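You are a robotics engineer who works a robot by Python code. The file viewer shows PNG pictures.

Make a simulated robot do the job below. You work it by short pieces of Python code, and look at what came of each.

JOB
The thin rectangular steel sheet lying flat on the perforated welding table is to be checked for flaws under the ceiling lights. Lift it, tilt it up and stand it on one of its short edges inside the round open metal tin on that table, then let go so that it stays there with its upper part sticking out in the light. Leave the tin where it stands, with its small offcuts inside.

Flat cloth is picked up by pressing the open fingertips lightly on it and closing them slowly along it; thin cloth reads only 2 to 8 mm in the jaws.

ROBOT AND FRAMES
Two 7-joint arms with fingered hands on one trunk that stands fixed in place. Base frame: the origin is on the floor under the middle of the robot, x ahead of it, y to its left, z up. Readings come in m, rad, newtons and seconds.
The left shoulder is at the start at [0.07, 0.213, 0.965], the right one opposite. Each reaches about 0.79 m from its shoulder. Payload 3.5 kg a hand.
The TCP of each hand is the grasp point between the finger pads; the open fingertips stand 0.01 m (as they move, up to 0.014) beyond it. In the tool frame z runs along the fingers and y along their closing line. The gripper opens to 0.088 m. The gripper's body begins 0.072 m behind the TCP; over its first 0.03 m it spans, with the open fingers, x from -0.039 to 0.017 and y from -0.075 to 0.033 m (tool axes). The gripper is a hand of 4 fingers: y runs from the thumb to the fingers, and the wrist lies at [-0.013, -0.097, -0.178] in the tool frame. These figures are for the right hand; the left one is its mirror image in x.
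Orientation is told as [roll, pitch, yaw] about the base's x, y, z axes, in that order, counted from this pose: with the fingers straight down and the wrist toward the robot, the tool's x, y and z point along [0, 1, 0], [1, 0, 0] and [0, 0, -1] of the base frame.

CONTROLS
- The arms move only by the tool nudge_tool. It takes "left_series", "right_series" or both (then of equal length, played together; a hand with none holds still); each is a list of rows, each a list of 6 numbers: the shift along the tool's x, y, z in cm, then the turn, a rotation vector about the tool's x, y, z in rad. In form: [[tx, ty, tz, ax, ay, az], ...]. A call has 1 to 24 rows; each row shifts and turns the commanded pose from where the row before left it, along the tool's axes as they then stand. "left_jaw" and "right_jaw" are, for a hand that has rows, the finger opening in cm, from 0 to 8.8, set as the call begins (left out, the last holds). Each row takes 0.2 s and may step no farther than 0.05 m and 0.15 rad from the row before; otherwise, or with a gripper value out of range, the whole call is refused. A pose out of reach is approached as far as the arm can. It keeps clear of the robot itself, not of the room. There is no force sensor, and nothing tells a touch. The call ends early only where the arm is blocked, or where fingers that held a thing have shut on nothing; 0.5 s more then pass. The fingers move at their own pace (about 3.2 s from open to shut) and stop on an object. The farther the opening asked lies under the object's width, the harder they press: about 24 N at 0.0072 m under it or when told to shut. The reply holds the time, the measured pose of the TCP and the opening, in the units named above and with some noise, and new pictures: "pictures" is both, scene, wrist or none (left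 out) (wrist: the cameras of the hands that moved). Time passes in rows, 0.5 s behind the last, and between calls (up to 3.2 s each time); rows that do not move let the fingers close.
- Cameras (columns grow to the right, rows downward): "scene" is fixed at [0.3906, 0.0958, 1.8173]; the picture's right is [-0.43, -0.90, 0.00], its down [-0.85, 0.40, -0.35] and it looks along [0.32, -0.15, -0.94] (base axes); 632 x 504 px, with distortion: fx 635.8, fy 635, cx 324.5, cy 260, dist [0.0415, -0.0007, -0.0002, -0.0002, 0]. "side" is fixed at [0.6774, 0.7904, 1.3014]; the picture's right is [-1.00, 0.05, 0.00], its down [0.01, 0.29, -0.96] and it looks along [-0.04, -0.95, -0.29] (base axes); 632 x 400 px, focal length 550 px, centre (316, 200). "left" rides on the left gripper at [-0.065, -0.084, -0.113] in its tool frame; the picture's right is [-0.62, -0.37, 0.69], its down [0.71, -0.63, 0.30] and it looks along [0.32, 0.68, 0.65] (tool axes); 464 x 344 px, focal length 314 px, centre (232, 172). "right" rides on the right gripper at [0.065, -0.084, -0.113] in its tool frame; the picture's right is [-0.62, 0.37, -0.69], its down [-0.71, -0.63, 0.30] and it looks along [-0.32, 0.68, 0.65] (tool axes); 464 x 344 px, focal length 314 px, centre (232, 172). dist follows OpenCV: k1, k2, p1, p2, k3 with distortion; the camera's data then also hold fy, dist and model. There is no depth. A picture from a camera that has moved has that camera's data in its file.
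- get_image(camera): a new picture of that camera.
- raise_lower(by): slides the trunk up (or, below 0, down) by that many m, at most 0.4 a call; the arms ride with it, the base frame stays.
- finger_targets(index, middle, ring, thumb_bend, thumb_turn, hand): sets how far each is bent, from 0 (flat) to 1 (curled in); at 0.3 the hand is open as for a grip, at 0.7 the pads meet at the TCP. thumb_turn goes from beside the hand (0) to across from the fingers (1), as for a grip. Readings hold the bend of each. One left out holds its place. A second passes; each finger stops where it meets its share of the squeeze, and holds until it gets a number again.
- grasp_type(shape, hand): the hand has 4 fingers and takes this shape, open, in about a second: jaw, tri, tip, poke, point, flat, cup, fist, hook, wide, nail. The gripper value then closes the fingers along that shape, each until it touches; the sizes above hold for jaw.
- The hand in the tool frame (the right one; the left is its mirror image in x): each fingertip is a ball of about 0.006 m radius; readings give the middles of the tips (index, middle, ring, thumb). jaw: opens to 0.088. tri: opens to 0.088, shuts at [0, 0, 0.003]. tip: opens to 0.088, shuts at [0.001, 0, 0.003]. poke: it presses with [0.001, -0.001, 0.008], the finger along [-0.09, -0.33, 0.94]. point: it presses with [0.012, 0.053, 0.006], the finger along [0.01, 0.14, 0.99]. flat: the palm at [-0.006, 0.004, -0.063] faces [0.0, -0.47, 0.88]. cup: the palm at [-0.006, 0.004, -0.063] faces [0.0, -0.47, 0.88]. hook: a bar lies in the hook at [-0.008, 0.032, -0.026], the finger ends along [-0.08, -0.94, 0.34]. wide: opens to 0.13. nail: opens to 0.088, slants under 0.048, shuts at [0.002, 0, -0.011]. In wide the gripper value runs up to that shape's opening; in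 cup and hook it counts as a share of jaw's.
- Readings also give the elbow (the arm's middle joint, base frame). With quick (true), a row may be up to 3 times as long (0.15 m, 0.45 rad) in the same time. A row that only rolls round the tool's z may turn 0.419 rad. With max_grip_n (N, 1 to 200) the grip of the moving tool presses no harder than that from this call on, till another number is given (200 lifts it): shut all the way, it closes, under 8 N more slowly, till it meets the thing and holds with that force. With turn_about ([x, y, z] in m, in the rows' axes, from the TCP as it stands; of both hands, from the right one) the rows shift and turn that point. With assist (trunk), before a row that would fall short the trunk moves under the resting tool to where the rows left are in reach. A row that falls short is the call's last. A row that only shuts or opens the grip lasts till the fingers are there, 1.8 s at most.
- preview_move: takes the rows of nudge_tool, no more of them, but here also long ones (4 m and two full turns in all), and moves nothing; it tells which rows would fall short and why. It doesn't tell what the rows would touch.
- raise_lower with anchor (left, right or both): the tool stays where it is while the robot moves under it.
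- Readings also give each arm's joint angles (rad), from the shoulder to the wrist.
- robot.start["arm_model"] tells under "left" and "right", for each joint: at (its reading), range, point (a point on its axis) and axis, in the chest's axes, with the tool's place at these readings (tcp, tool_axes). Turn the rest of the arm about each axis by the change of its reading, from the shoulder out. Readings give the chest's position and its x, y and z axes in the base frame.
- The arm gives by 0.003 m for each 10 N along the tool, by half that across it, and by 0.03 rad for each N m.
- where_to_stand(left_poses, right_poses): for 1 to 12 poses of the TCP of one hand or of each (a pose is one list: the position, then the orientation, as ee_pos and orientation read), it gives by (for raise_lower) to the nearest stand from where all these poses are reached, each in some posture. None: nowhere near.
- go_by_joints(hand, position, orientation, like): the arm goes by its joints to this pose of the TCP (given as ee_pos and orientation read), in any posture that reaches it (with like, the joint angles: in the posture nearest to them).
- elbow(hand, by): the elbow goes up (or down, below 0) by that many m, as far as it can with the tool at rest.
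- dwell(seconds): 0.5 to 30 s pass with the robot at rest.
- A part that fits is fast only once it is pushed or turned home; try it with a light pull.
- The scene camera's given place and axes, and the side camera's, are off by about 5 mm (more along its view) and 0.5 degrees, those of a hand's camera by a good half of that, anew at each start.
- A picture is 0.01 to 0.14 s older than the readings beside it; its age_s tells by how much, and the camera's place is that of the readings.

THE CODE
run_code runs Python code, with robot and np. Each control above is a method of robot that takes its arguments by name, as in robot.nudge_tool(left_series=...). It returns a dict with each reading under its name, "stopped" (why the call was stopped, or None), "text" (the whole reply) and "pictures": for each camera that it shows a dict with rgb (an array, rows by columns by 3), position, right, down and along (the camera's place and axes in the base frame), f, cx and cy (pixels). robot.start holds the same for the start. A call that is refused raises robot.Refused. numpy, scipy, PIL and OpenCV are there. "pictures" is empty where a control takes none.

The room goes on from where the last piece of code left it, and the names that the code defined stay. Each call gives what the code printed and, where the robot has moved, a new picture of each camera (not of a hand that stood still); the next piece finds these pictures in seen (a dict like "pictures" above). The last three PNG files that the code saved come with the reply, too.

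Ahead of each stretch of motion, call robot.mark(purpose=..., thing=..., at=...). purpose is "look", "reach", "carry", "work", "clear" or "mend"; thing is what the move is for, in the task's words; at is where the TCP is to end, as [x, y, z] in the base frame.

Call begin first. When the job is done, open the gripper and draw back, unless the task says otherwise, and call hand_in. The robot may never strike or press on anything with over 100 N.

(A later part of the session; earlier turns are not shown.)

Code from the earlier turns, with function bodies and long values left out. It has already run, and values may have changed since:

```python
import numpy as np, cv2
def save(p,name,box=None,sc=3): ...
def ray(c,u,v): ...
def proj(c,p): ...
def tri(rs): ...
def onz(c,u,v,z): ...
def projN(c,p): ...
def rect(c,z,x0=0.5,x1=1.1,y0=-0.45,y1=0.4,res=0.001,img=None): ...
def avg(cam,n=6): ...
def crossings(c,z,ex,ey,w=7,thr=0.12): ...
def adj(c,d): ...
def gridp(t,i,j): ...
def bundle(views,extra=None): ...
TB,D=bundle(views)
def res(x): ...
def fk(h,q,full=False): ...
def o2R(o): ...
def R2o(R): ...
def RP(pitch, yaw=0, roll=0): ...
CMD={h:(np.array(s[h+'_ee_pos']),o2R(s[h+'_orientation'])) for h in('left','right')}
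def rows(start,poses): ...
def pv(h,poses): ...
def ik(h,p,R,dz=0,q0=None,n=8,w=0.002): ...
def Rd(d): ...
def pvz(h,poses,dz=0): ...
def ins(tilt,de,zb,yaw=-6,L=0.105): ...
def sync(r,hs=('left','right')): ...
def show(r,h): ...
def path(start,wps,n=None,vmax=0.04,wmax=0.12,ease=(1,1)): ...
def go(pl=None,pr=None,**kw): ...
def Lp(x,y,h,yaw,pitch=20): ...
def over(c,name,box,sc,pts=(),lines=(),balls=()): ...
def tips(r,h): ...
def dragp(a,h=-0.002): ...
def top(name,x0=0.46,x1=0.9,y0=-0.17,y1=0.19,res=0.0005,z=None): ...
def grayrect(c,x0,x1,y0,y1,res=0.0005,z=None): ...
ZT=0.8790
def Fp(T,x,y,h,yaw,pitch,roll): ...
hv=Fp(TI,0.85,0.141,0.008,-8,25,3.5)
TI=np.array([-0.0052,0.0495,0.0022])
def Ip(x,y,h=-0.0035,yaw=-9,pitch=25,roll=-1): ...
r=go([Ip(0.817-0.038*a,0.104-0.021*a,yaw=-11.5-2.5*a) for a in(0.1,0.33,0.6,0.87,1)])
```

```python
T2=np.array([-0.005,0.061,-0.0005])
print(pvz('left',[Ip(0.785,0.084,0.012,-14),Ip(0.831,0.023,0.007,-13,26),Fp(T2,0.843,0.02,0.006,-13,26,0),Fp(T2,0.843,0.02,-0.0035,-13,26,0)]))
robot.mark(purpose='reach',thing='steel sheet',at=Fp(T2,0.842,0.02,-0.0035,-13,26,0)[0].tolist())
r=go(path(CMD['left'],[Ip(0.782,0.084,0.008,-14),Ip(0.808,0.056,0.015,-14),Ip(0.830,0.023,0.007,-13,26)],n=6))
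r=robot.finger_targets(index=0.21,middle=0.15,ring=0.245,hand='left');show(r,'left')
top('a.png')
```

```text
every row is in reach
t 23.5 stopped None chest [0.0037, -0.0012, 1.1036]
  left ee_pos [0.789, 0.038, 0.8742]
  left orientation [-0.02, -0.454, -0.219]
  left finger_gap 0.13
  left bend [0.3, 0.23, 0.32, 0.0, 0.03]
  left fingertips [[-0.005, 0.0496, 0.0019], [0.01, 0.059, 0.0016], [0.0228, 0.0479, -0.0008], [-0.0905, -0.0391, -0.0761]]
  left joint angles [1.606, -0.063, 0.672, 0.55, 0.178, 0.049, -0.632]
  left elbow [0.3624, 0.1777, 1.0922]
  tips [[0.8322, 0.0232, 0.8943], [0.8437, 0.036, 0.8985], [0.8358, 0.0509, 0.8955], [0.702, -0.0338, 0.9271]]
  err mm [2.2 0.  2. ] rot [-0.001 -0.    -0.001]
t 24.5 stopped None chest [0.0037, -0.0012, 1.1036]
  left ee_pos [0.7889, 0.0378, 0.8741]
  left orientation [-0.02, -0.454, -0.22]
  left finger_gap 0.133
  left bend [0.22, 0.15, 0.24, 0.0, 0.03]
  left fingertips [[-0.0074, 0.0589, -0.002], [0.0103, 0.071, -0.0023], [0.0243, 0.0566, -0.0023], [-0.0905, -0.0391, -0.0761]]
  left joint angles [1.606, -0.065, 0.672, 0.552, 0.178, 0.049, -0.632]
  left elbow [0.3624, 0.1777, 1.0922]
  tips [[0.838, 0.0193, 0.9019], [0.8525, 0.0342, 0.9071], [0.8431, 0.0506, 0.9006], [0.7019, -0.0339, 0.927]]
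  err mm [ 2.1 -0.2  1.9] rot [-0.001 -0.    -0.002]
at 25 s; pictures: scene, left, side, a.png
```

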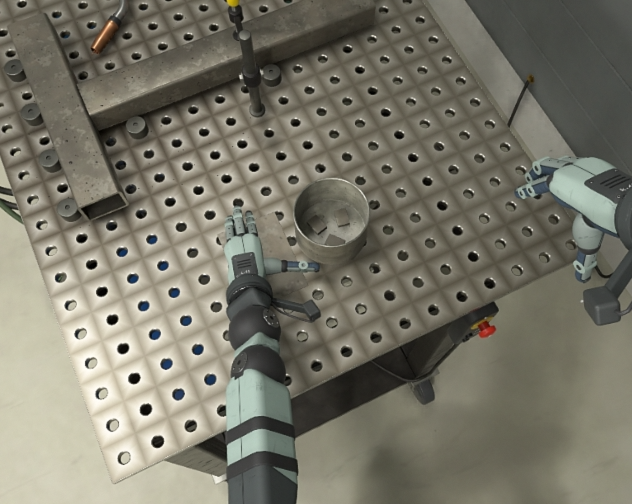

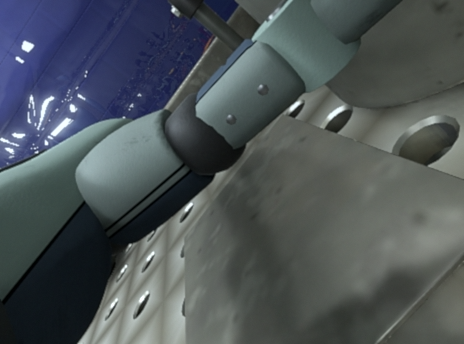

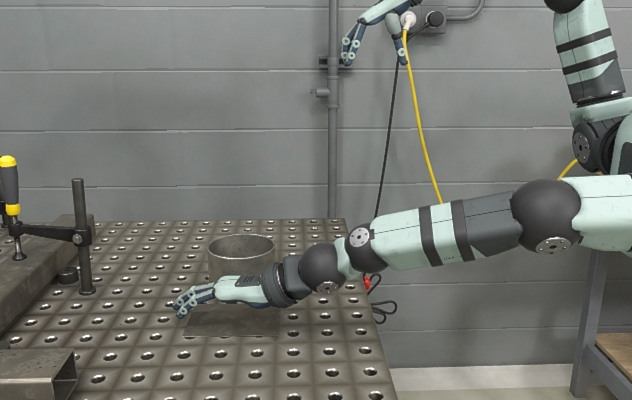

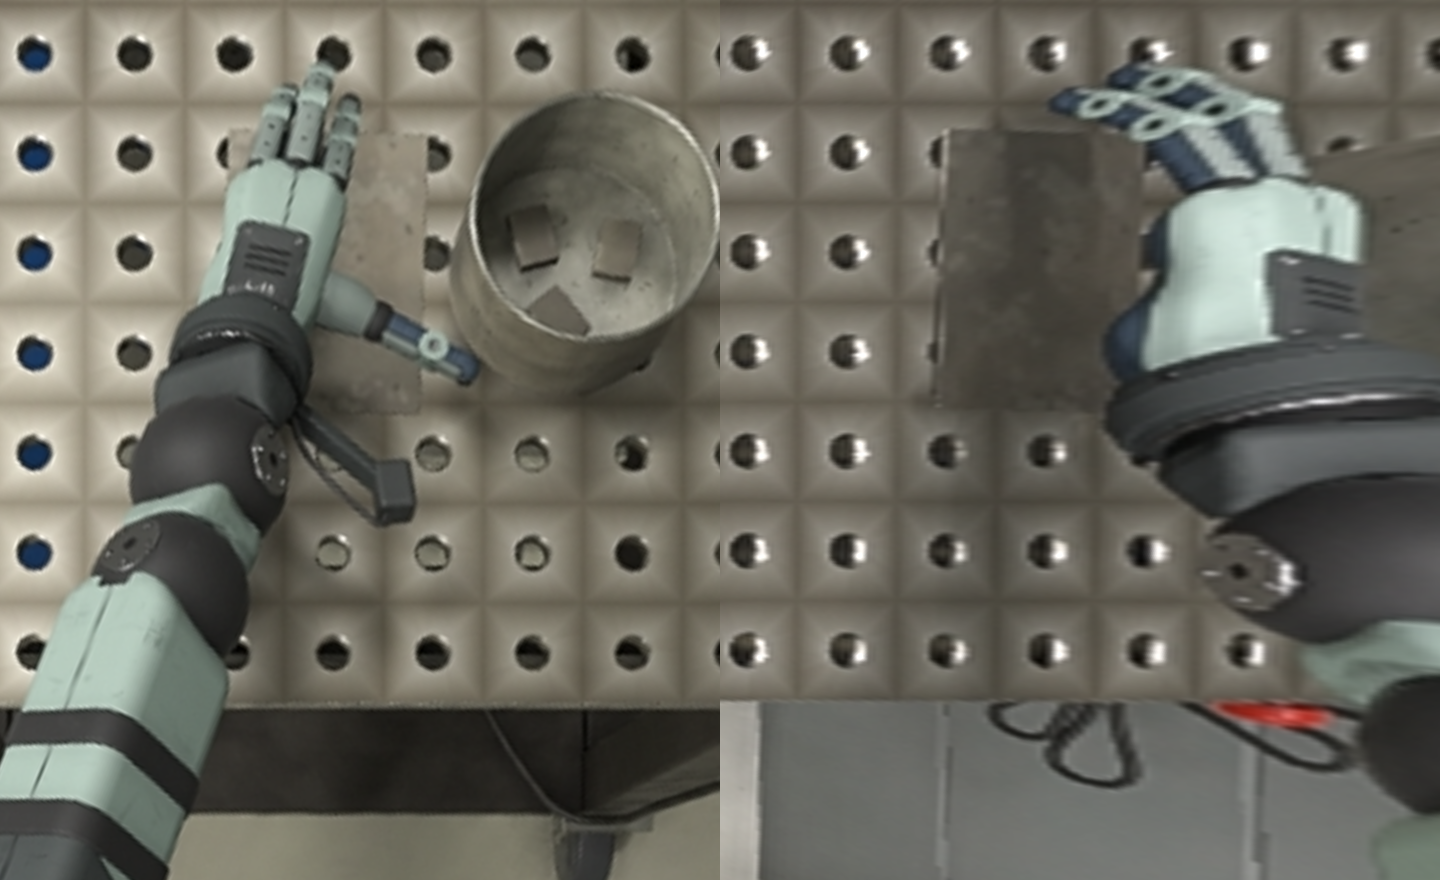

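```python
T2=np.array([-0.0074,0.0592,-0.0018])
def Hp(x,y,yaw,h=-0.0038,pitch=25,roll=1.3): return Fp(T2,x,y,h,yaw,pitch,roll)
print(pvz('left',[Hp(0.84,0.019,-13),Hp(0.72,0.018,0),Hp(0.635,0.018,7,pitch=23)]))
robot.mark(purpose='work',thing='steel sheet',at=Hp(0.638,0.018,7)[0].tolist())
r=go([Hp(0.839,0.019,-13,0.009,25.5,0),Hp(0.840,0.019,-13,0.002),Hp(0.840,0.019,-13,-0.002),Hp(0.839,0.019,-12.5),Hp(0.834,0.0185,-11),Hp(0.824,0.018,-8.5),Hp(0.808,0.018,-6),Hp(0.789,0.018,-4.5),Hp(0.769,0.018,-3),Hp(0.749,0.018,-1.7),Hp(0.731,0.018,-0.5),Hp(0.72,0.018,0)])
top('a.png')
```

```text
every row is in reach
t 27.4 stopped None chest [0.003, 0.0009, 1.1037]
  left ee_pos [0.6666, 0.0264, 0.857]
  left orientation [0.025, -0.441, -0.014]
  left finger_gap 0.1336
  left bend [0.21, 0.15, 0.22, 0.0, 0.03]
  left fingertips [[-0.0057, 0.0605, -0.0026], [0.0103, 0.071, -0.0023], [0.0244, 0.0603, -0.0045], [-0.0905, -0.0391, -0.0761]]
  left joint angles [1.82, 0.044, 0.859, 1.375, 0.691, 0.696, -0.265]
  left elbow [0.3611, 0.2044, 1.1573]
  tips [[0.7202, 0.0199, 0.885], [0.7299, 0.0358, 0.8896], [0.7193, 0.0499, 0.8874], [0.5984, -0.065, 0.9071]]
  err mm [-0.5  0.4  2.3] rot [-0.    -0.005 -0.003]
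at 27 s; pictures: scene, left, side, a.png
```

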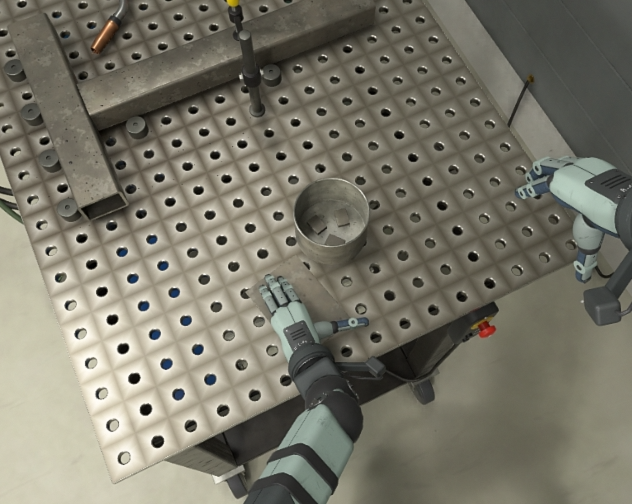

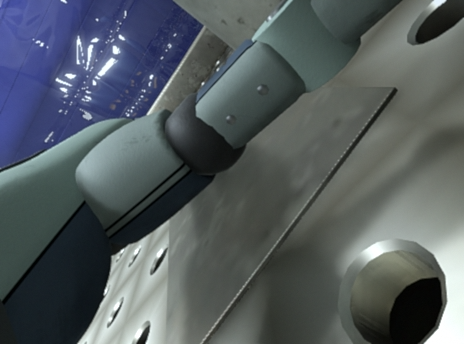

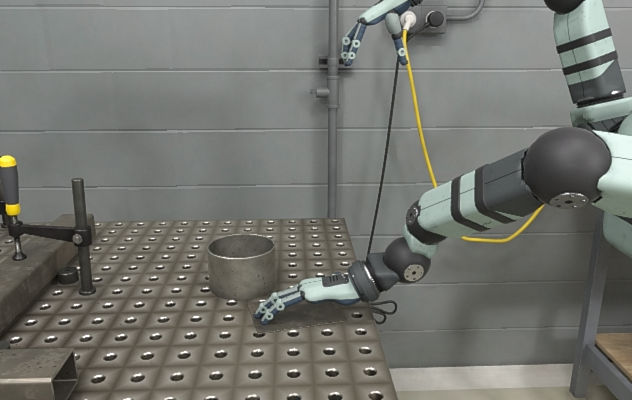

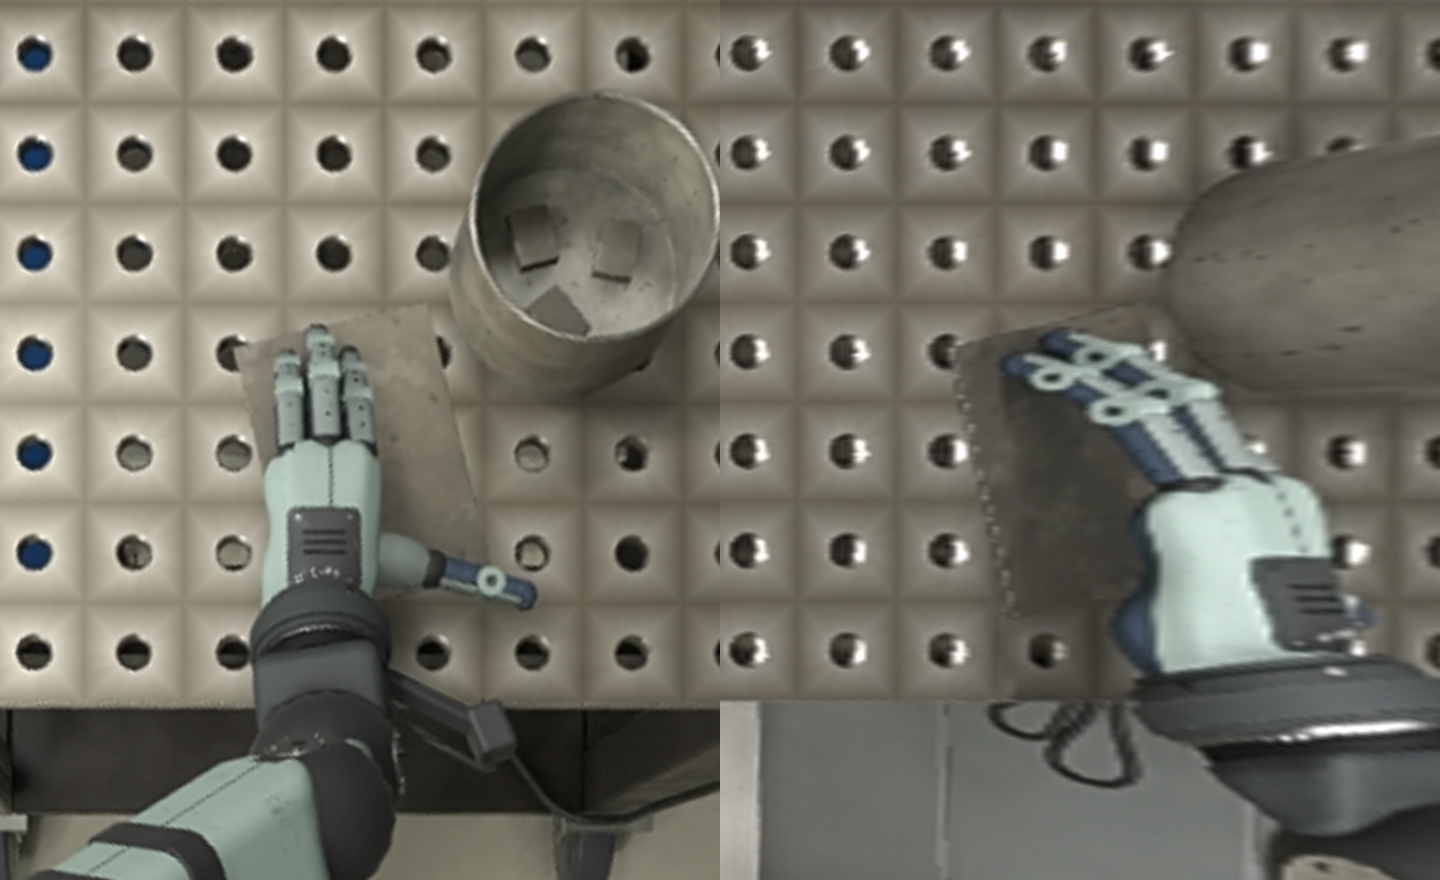

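```python
def Kp(x,h=-0.005,y=0.003): return Hp(x,y,7.5,h,15,0.4)
print(pvz('left',[Kp(0.751),Kp(0.64)]))
robot.mark(purpose='mend',thing='steel sheet',at=Kp(0.751)[0].tolist())
r=go([Hp(0.721,0.018,0.5,0.003,24),Hp(0.732,0.012,3,0.008,20.5),Hp(0.746,0.005,6.5,0.007,16.5),Kp(0.752,0.002),Kp(0.752,-0.003),Kp(0.751)])
robot.mark(purpose='work',thing='steel sheet',at=Kp(0.642)[0].tolist())
r=go([Kp(x) for x in(0.748,0.742,0.733,0.722,0.711,0.700,0.689,0.678,0.667,0.657,0.649,0.644)])
top('a.png',0.44,0.80,-0.17,0.19)
```

```text
every row is in reach
t 29.1 stopped None chest [0.003, 0.0006, 1.1037]
  left ee_pos [0.6935, 0.0021, 0.866]
  left orientation [0.012, -0.267, 0.122]
  left finger_gap 0.1337
  left bend [0.2, 0.15, 0.24, 0.0, 0.03]
  left fingertips [[-0.0057, 0.0605, -0.0026], [0.0103, 0.071, -0.0023], [0.024, 0.0582, -0.003], [-0.0905, -0.0391, -0.0761]]
  left joint angles [1.745, -0.14, 0.96, 0.909, 0.871, 0.356, -0.318]
  left elbow [0.3562, 0.1468, 1.1383]
  tips [[0.7515, 0.0034, 0.8844], [0.7596, 0.0206, 0.8871], [0.7454, 0.0326, 0.8845], [0.6475, -0.0956, 0.928]]
  err mm [-0.3 -1.   3. ] rot [ 0.005 -0.005 -0.006]
t 32.0 stopped None chest [0.0029, -0.0, 1.1055]
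  left ee_pos [0.5859, 0.0023, 0.8673]
  left orientation [0.01, -0.272, 0.129]
  left finger_gap 0.1336
  left bend [0.21, 0.15, 0.25, 0.0, 0.03]
  left fingertips [[-0.0067, 0.0597, -0.0029], [0.0103, 0.071, -0.0023], [0.0236, 0.057, -0.002], [-0.0905, -0.0391, -0.0761]]
  left joint angles [1.845, -0.019, 1.077, 1.515, 1.189, 0.614, 0.113]
  left elbow [0.3568, 0.1822, 1.1713]
  tips [[0.643, 0.0029, 0.8861], [0.6518, 0.0212, 0.8887], [0.6367, 0.0327, 0.8848], [0.5403, -0.0956, 0.9292]]
  err mm [-0.9 -0.8  4.3] rot [ 0.004 -0.01   0.001]
at 32 s; pictures: scene, left, side, a.png
```

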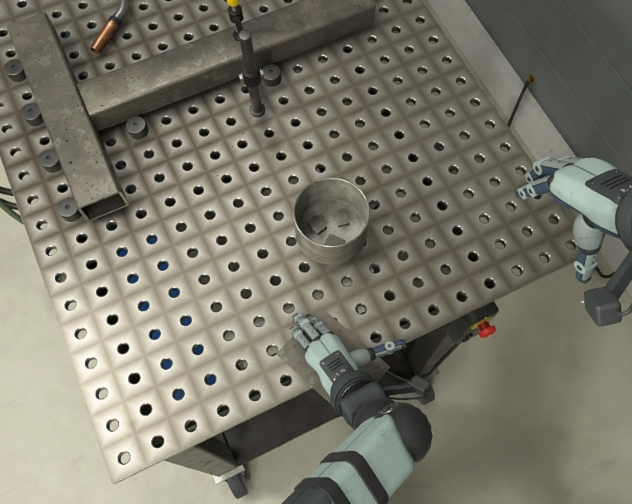

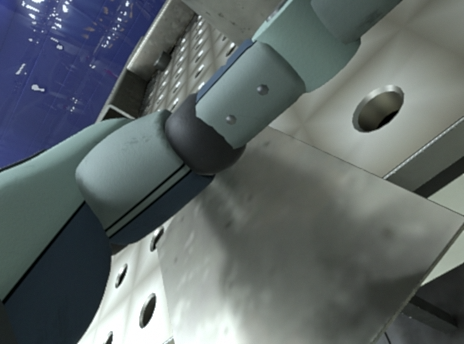

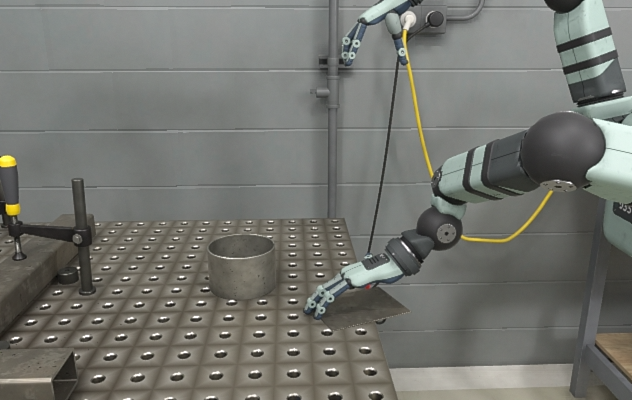

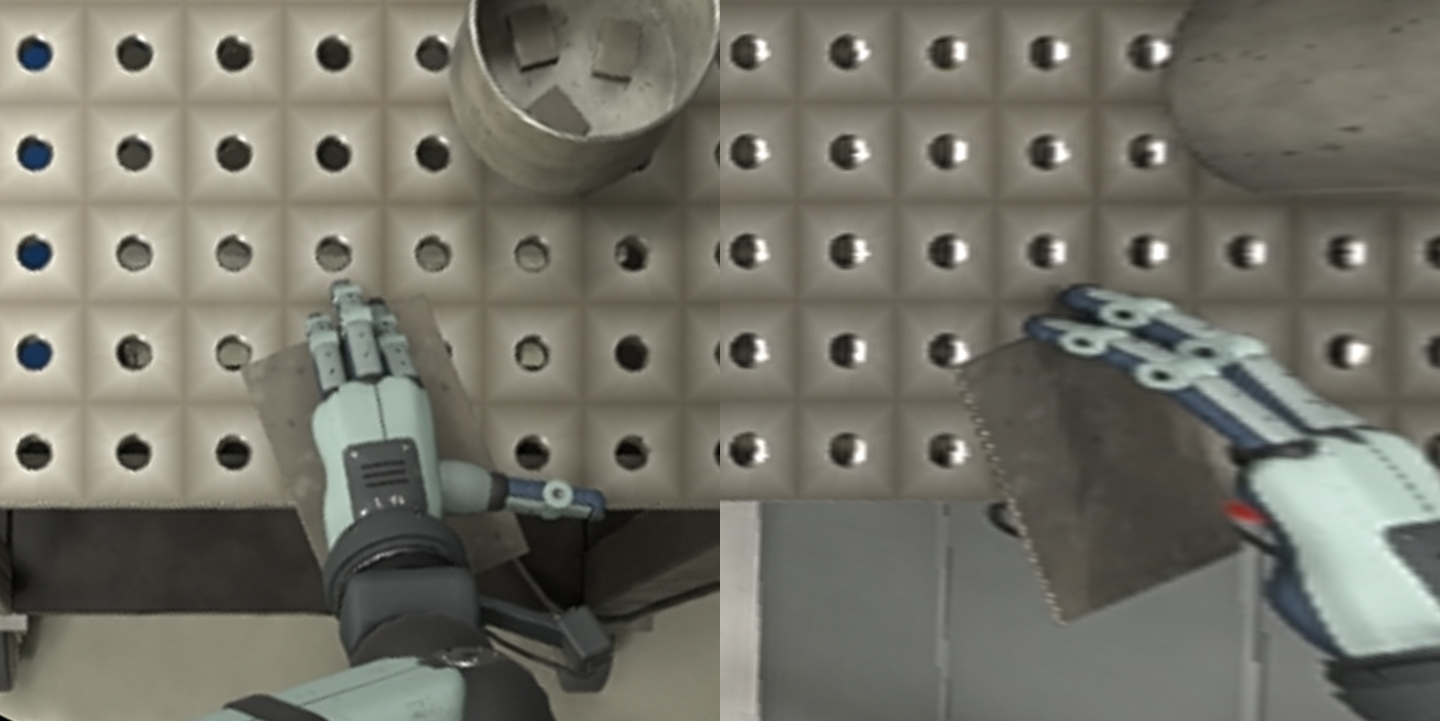

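```python
SY=np.radians(21.9); SU=np.array([np.cos(SY),np.sin(SY),0]); SC=np.array([0.570,-0.002,ZT+0.0007])
G=SC-0.039*SU; print(G)
for yaw in(24,30,36):
    q,e,m,el=ik('right',G,RP(90,yaw),0.14,n=3);print(yaw,q,round(e,4),round(m,2),el)
RG=RP(90,32); PRE=G-0.055*RG[:,2]
wr=[([0.52,-0.12,1.08],RP(38,24)),([0.487,-0.055,0.92],RP(76,32)),(PRE,RG)]
print(pvz('right',wr+[(G,RG),(G+[0.01,0,0.05],RG),([0.63,-0.04,1.06],RP(50,8)@Rd(10)),ins(8,10,0.97,L=0.11),ins(8,10,0.88,L=0.11)]))
wl=[(CMD['left'][0]+[0.004,0.004,0.025],CMD['left'][1]),([0.55,0.15,0.95],RP(15,8)),([0.45,0.34,0.96],RP(15,10))]
print(pvz('left',wl))
pl=path(CMD['left'],wl,n=12); pr=path(CMD['right'],wr,n=18)
pl=pl+[pl[-1]]*6
print(robot.preview_move(left_series=rows(CMD['left'],pl),right_series=rows(CMD['right'],pr))['text'])
KR=np.array([[0,0.05,0],[0,-0.05,0],[0.065,-0.084,-0.113],[-0.013,-0.097,-0.178],[0,0,-0.07]]);KL=np.vstack([KR*[-1,1,1],[-0.09,-0.04,-0.076]])
for a,b in zip(pl,pr):
    A=a[0]+KL@a[1].T;B=b[0]+KR@b[1].T
    print(round(np.linalg.norm(A[:,None]-B[None],axis=2).min(),3),b[0],'thumb',B[1],'cam',B[2])
```

```text
[ 0.534 -0.017  0.88 ]
24 [ 0.433  0.347  1.854  1.441 -1.092 -0.404 -2.494] 0.0 0.37 [ 0.197 -0.287  0.848]
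30 [ 0.474  0.396  1.821  1.43  -1.062 -0.434 -2.387] 0.0 0.4 [ 0.205 -0.301  0.857]
36 [ 0.515  0.432  1.794  1.406 -1.034 -0.48  -2.278] 0.0 0.43 [ 0.213 -0.311  0.865]
right hand would fall short: row 6, 7, 8 (row 6: the arm would meet the other arm; short by 0.097 m and 0.454 rad; another posture of the arm reaches the last pose; with assist the robot looks for a place from which the rows are in reach)
every row is in reach
every row is in reach
left fingertips at the last pose, as now bent (base frame): [[0.508, 0.343, 0.979], [0.516, 0.361, 0.981], [0.5, 0.372, 0.977], [0.41, 0.241, 1.024]]
right fingertips at the last pose, as now bent (base frame): [[0.485, -0.04, 0.928], [0.493, -0.051, 0.929], [0.498, -0.065, 0.929], [0.487, -0.045, 0.829]]
0.303 [ 0.522 -0.205  1.248] thumb [ 0.473 -0.206  1.247] cam [ 0.434 -0.142  1.359]
0.277 [ 0.522 -0.196  1.233] thumb [ 0.473 -0.2    1.229] cam [ 0.425 -0.139  1.339]
0.247 [ 0.522 -0.183  1.209] thumb [ 0.474 -0.191  1.201] cam [ 0.412 -0.135  1.307]
0.236 [ 0.522 -0.171  1.185] thumb [ 0.475 -0.181  1.173] cam [ 0.401 -0.132  1.274]
0.243 [ 0.522 -0.159  1.161] thumb [ 0.476 -0.172  1.144] cam [ 0.391 -0.13   1.24 ]
0.249 [ 0.521 -0.147  1.137] thumb [ 0.479 -0.161  1.116] cam [ 0.383 -0.127  1.204]
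0.261 [ 0.521 -0.135  1.113] thumb [ 0.481 -0.151  1.088] cam [ 0.376 -0.123  1.168]
0.277 [ 0.52  -0.124  1.089] thumb [ 0.483 -0.14   1.059] cam [ 0.371 -0.118  1.131]
0.297 [ 0.519 -0.113  1.064] thumb [ 0.485 -0.128  1.031] cam [ 0.366 -0.112  1.092]
0.318 [ 0.514 -0.101  1.038] thumb [ 0.484 -0.116  1.001] cam [ 0.36  -0.105  1.052]
0.328 [ 0.507 -0.089  1.011] thumb [ 0.481 -0.103  0.971] cam [ 0.352 -0.097  1.011]
0.327 [ 0.499 -0.078  0.984] thumb [ 0.477 -0.09   0.941] cam [ 0.345 -0.089  0.97 ]
0.316 [ 0.493 -0.068  0.959] thumb [ 0.475 -0.078  0.913] cam [ 0.341 -0.081  0.929]
0.31 [ 0.488 -0.06   0.935] thumb [ 0.475 -0.068  0.888] cam [ 0.34  -0.074  0.891]
0.308 [ 0.487 -0.053  0.914] thumb [ 0.478 -0.059  0.865] cam [ 0.344 -0.067  0.856]
0.309 [ 0.487 -0.049  0.896] thumb [ 0.483 -0.052  0.846] cam [ 0.35  -0.059  0.824]
0.311 [ 0.487 -0.047  0.885] thumb [ 0.486 -0.048  0.835] cam [ 0.354 -0.053  0.805]
0.312 [ 0.487 -0.046  0.88 ] thumb [ 0.487 -0.046  0.83 ] cam [ 0.357 -0.05   0.796]
at 32 s; pictures: scene, side
```

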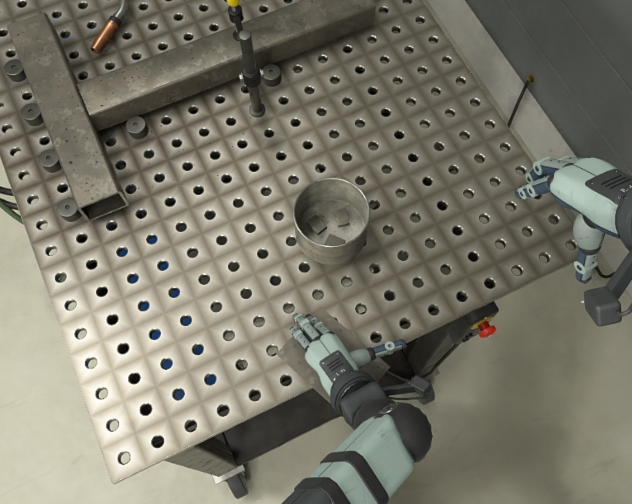

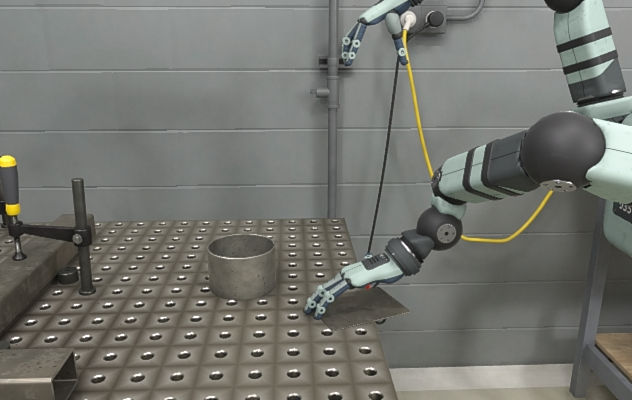

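```python
robot.mark(purpose='reach',thing='steel sheet',at=G.tolist())
r=go(pl,pr,right_jaw=4.0)
top('a.png',0.44,0.80,-0.17,0.19)
```

```text
t 36.7 stopped None chest [0.0019, 0.0009, 1.1038]
  left ee_pos [0.451, 0.3396, 0.9605]
  left orientation [-0.002, -0.262, 0.176]
  left finger_gap 0.1336
  left bend [0.21, 0.15, 0.24, 0.0, 0.03]
  left fingertips [[-0.0067, 0.0597, -0.0029], [0.0103, 0.071, -0.0023], [0.0246, 0.0581, -0.0018], [-0.0905, -0.0391, -0.0761]]
  left joint angles [2.489, 1.433, 0.911, 2.396, 1.216, 0.543, -0.553]
  left elbow [0.1207, 0.5009, 1.142]
  tips [[0.5082, 0.343, 0.9788], [0.5161, 0.3616, 0.9811], [0.5015, 0.3736, 0.9772], [0.4102, 0.2406, 1.0241]]
  err mm [ 1.  -0.4  0.5] rot [-0.002 -0.001  0.001]
t 36.7 stopped None chest [0.0019, 0.0009, 1.1038]
  right ee_pos [0.4861, -0.0445, 0.8784]
  right orientation [-1.382, -1.563, 1.948]
  right finger_gap 0.04
  right bend [0.52, 0.52, 0.52, 0.51, 1.0]
  right fingertips [[0.0052, 0.0257, 0.0034], [-0.0089, 0.0258, 0.0031], [-0.0226, 0.0261, 0.0006], [-0.0003, -0.0266, 0.0022]]
  right joint angles [0.675, 0.541, 1.339, 1.55, -1.445, -0.269, -2.283]
  right elbow [0.2301, -0.3407, 0.8949]
  tips [[0.4861, -0.0381, 0.9041], [0.4934, -0.0502, 0.9043], [0.4987, -0.0631, 0.9047], [0.4882, -0.0438, 0.8518]]
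  err mm [-1.1  1.2 -1.3] rot [-0.007 -0.003  0.007]
at 37 s; pictures: scene, right, left, side, a.png
```

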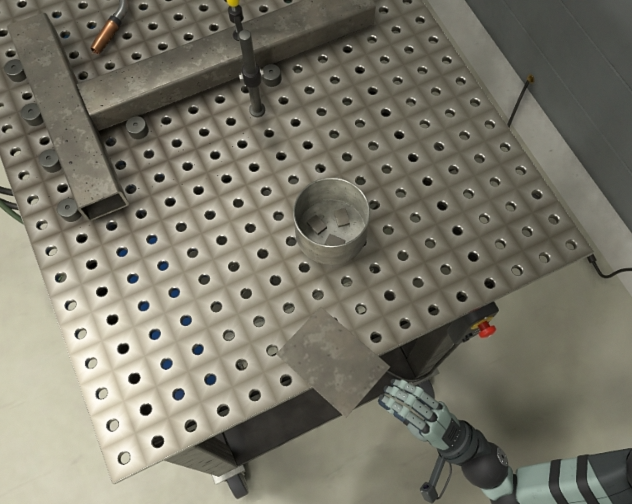

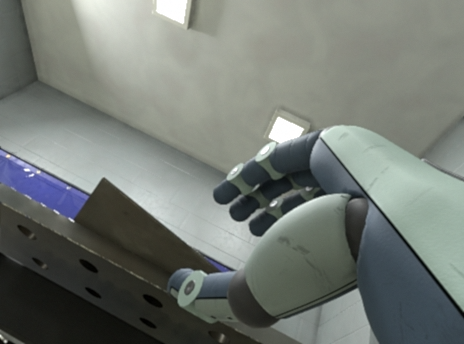

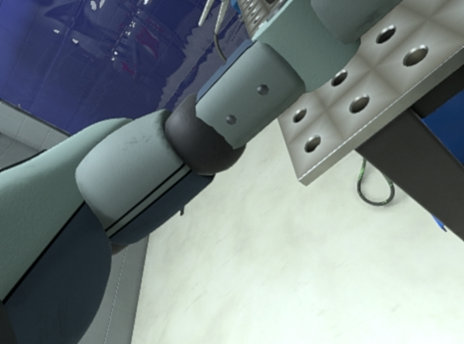

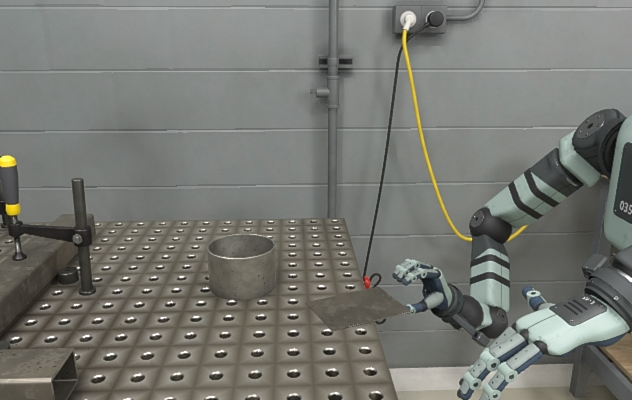

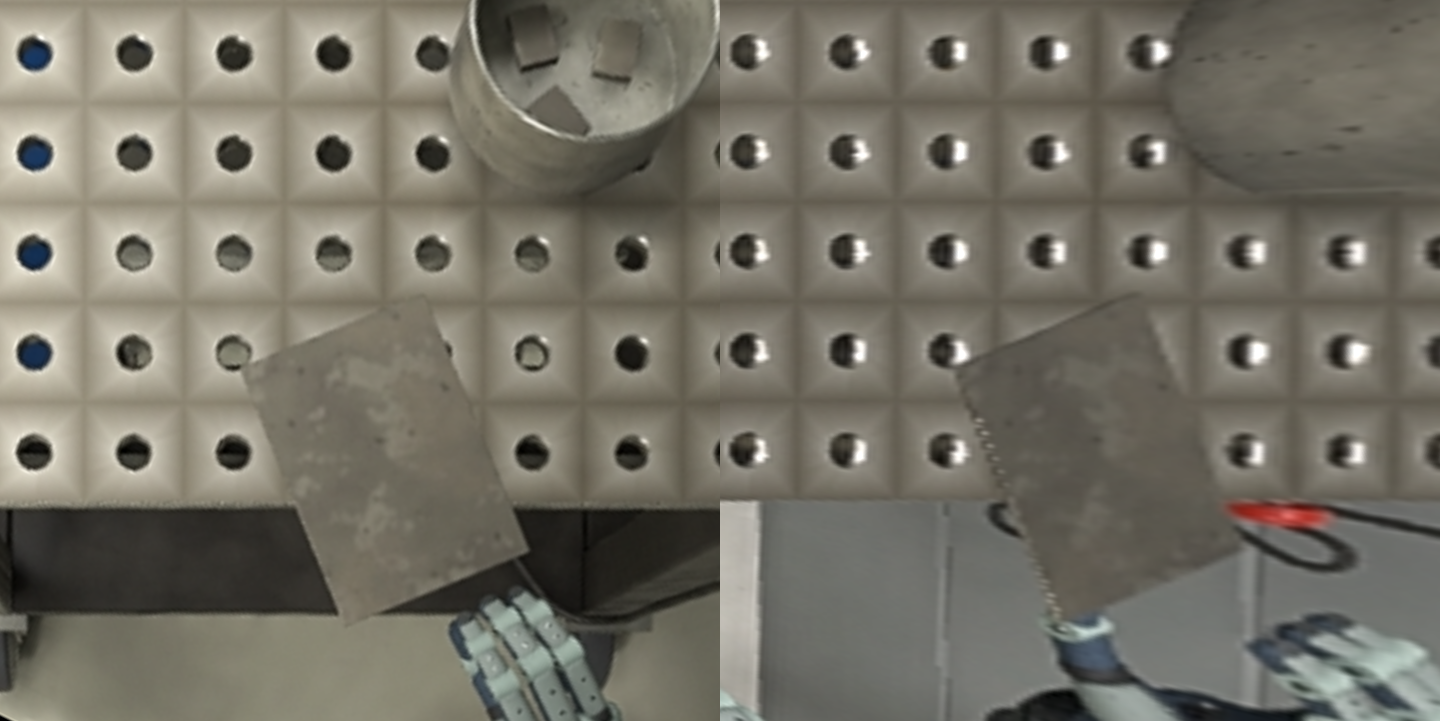

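```python
cs=np.array([(241,368),(425,293),(529,551),(344,626)]); C=np.c_[0.8-cs[:,1]*0.0005,0.19-cs[:,0]*0.0005]; C3=np.c_[C,np.full(4,ZT+0.001)]
SC=np.r_[C.mean(0),ZT+0.0007]; print(SC,np.degrees(np.arctan2(*(C[0]+C[1]-C[2]-C[3])[::-1])))
edge=[[np.array([0.5495,y,ZT]) for y in np.linspace(-0.1,0.15,8)]]
P2={k:adj(avg(k,3),D[k]) for k in('side','right','scene')}
over(P2['side'],'a.png',(300,245,470,345),7,pts=C3,balls=tips(r,'right'),lines=edge)
over(P2['scene'],'b.png',(270,305,450,445),6,pts=C3,balls=tips(r,'right'),lines=edge)
over(P2['right'],'c.png',(0,130,330,344),3.5,pts=C3,balls=tips(r,'right'),lines=edge)
print(pvz('right',[(G,RG),(G+[0.01,0,0.05],RG),([0.63,-0.04,1.06],RP(50,8)@Rd(10)),ins(8,10,0.97,L=0.11),ins(8,10,0.88,L=0.11)]))
```

```text
[ 0.57  -0.002  0.88 ] 21.858820067852676
every row is in reach
at 37 s; pictures: scene, side, a.png, b.png, c.png
```

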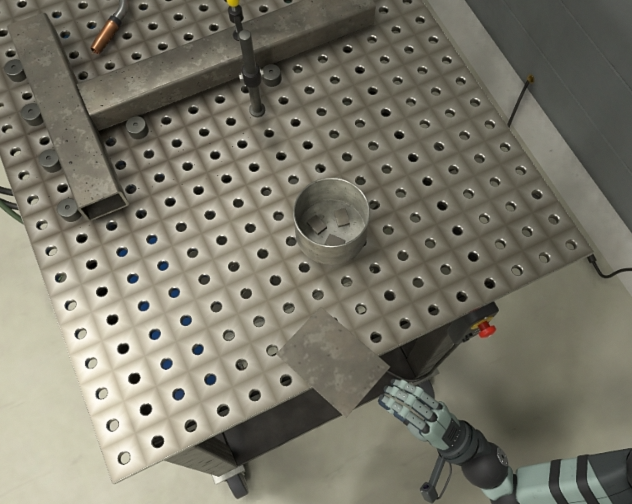

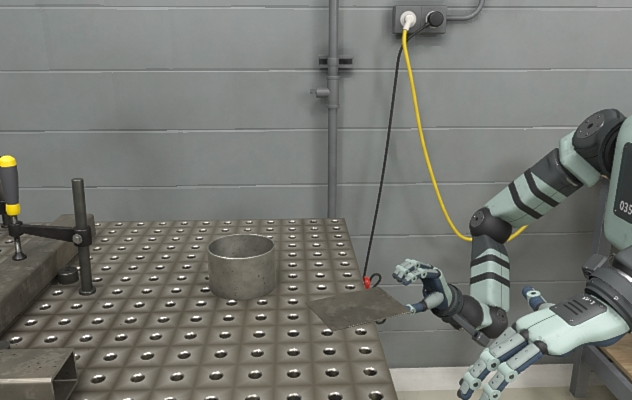

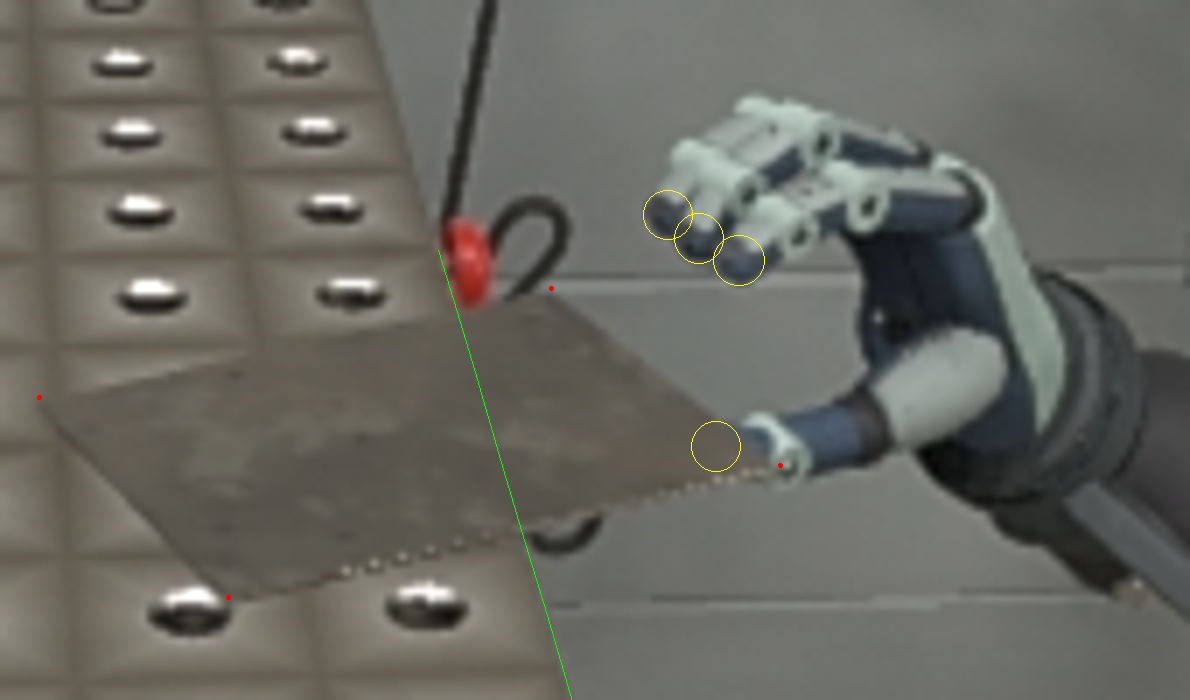

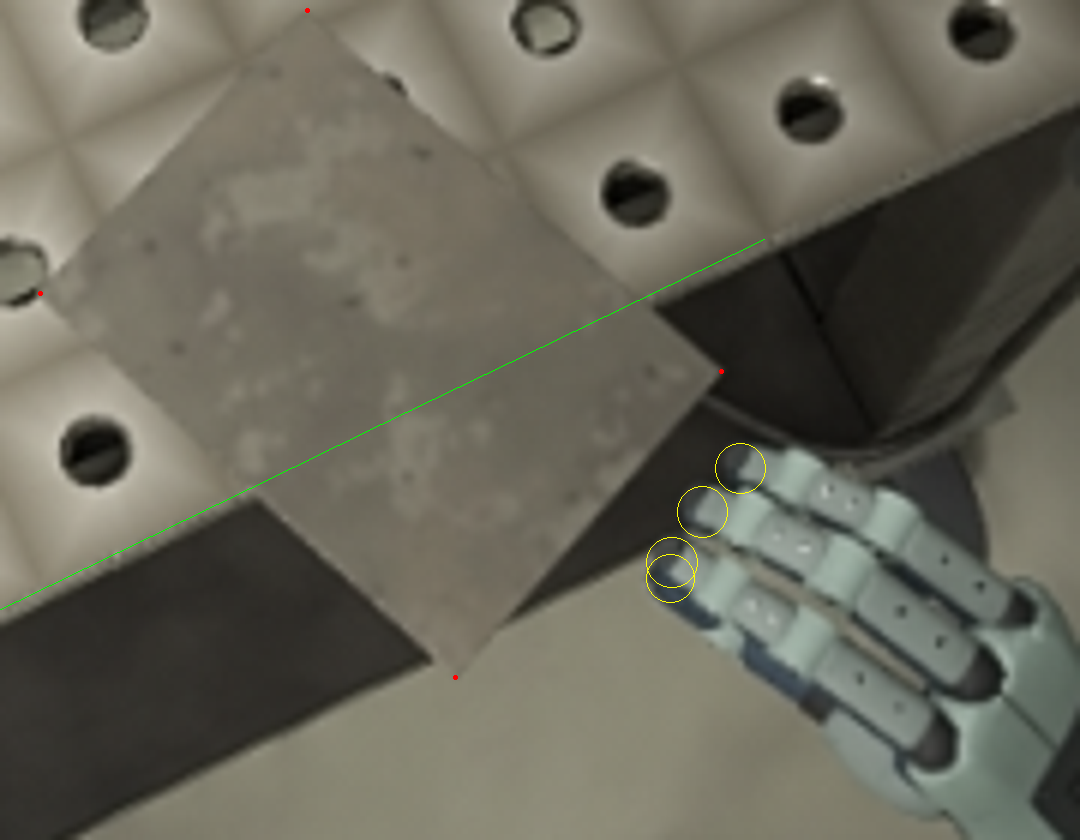

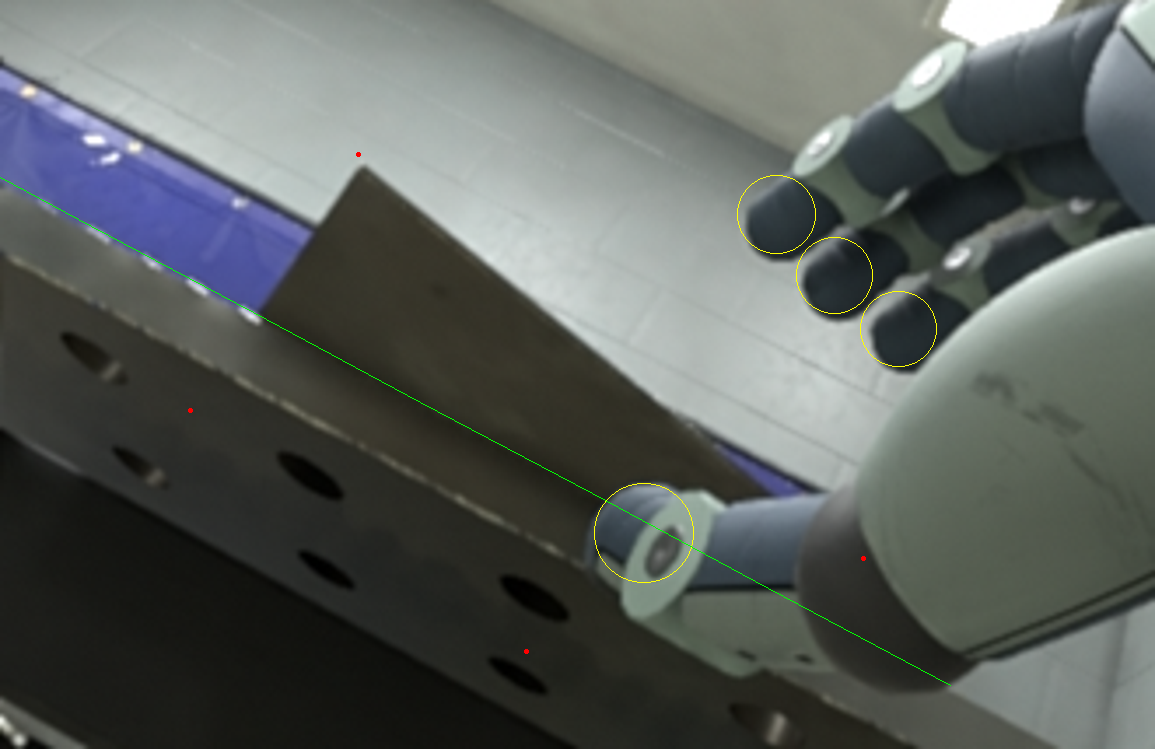

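```python
G=np.array([0.5352,-0.017,0.8815])
robot.mark(purpose='reach',thing='steel sheet',at=G.tolist())
r=go(None,path(CMD['right'],[(G,RG)],n=5))
r=go(None,[CMD['right']]*2,right_jaw=0)
P2={k:adj(avg(k,3),D[k]) for k in('side','right','scene')}
over(P2['side'],'a.png',(300,245,470,345),7,pts=C3,lines=edge)
over(P2['scene'],'b.png',(270,305,450,445),6,pts=C3,lines=edge)
over(P2['right'],'c.png',(0,0,464,344),2.5,pts=C3,lines=edge)
```

```text
t 38.0 stopped None chest [0.0025, 0.0018, 1.105]
  right ee_pos [0.5339, -0.0158, 0.8806]
  right orientation [-1.526, -1.567, 2.087]
  right finger_gap 0.04
  right bend [0.52, 0.52, 0.52, 0.51, 1.0]
  right fingertips [[0.0052, 0.0257, 0.0034], [-0.0089, 0.0258, 0.0031], [-0.0226, 0.0261, 0.0006], [-0.0003, -0.0266, 0.0022]]
  right joint angles [0.613, 0.417, 1.604, 1.377, -1.223, -0.347, -2.253]
  right elbow [0.2315, -0.3063, 0.8738]
  tips [[0.534, -0.0095, 0.9063], [0.5412, -0.0216, 0.9064], [0.5464, -0.0345, 0.9068], [0.536, -0.015, 0.854]]
  err mm [-1.3  1.2 -0.9] rot [-0.003 -0.002  0.002]
t 40.3 stopped None chest [0.0022, 0.002, 1.105]
  right ee_pos [0.5341, -0.0166, 0.883]
  right orientation [-1.821, -1.563, 2.384]
  right finger_gap 0.0001
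  right bend [0.7, 0.71, 0.71, 0.7, 1.0]
  right fingertips [[0.0057, 0.0019, 0.0032], [-0.0077, 0.0016, 0.0035], [-0.0225, 0.0018, 0.0002], [-0.0001, -0.0061, 0.0015]]
  right joint angles [0.616, 0.419, 1.604, 1.381, -1.225, -0.346, -2.257]
  right elbow [0.2315, -0.3063, 0.8738]
  tips [[0.5338, -0.0101, 0.8849], [0.5412, -0.0212, 0.8847], [0.5463, -0.0355, 0.885], [0.5355, -0.0159, 0.8769]]
  err mm [-1.1  0.4  1.5] rot [-0.005 -0.006  0.004]
at 40 s; pictures: scene, right, side, a.png, b.png, c.png
```

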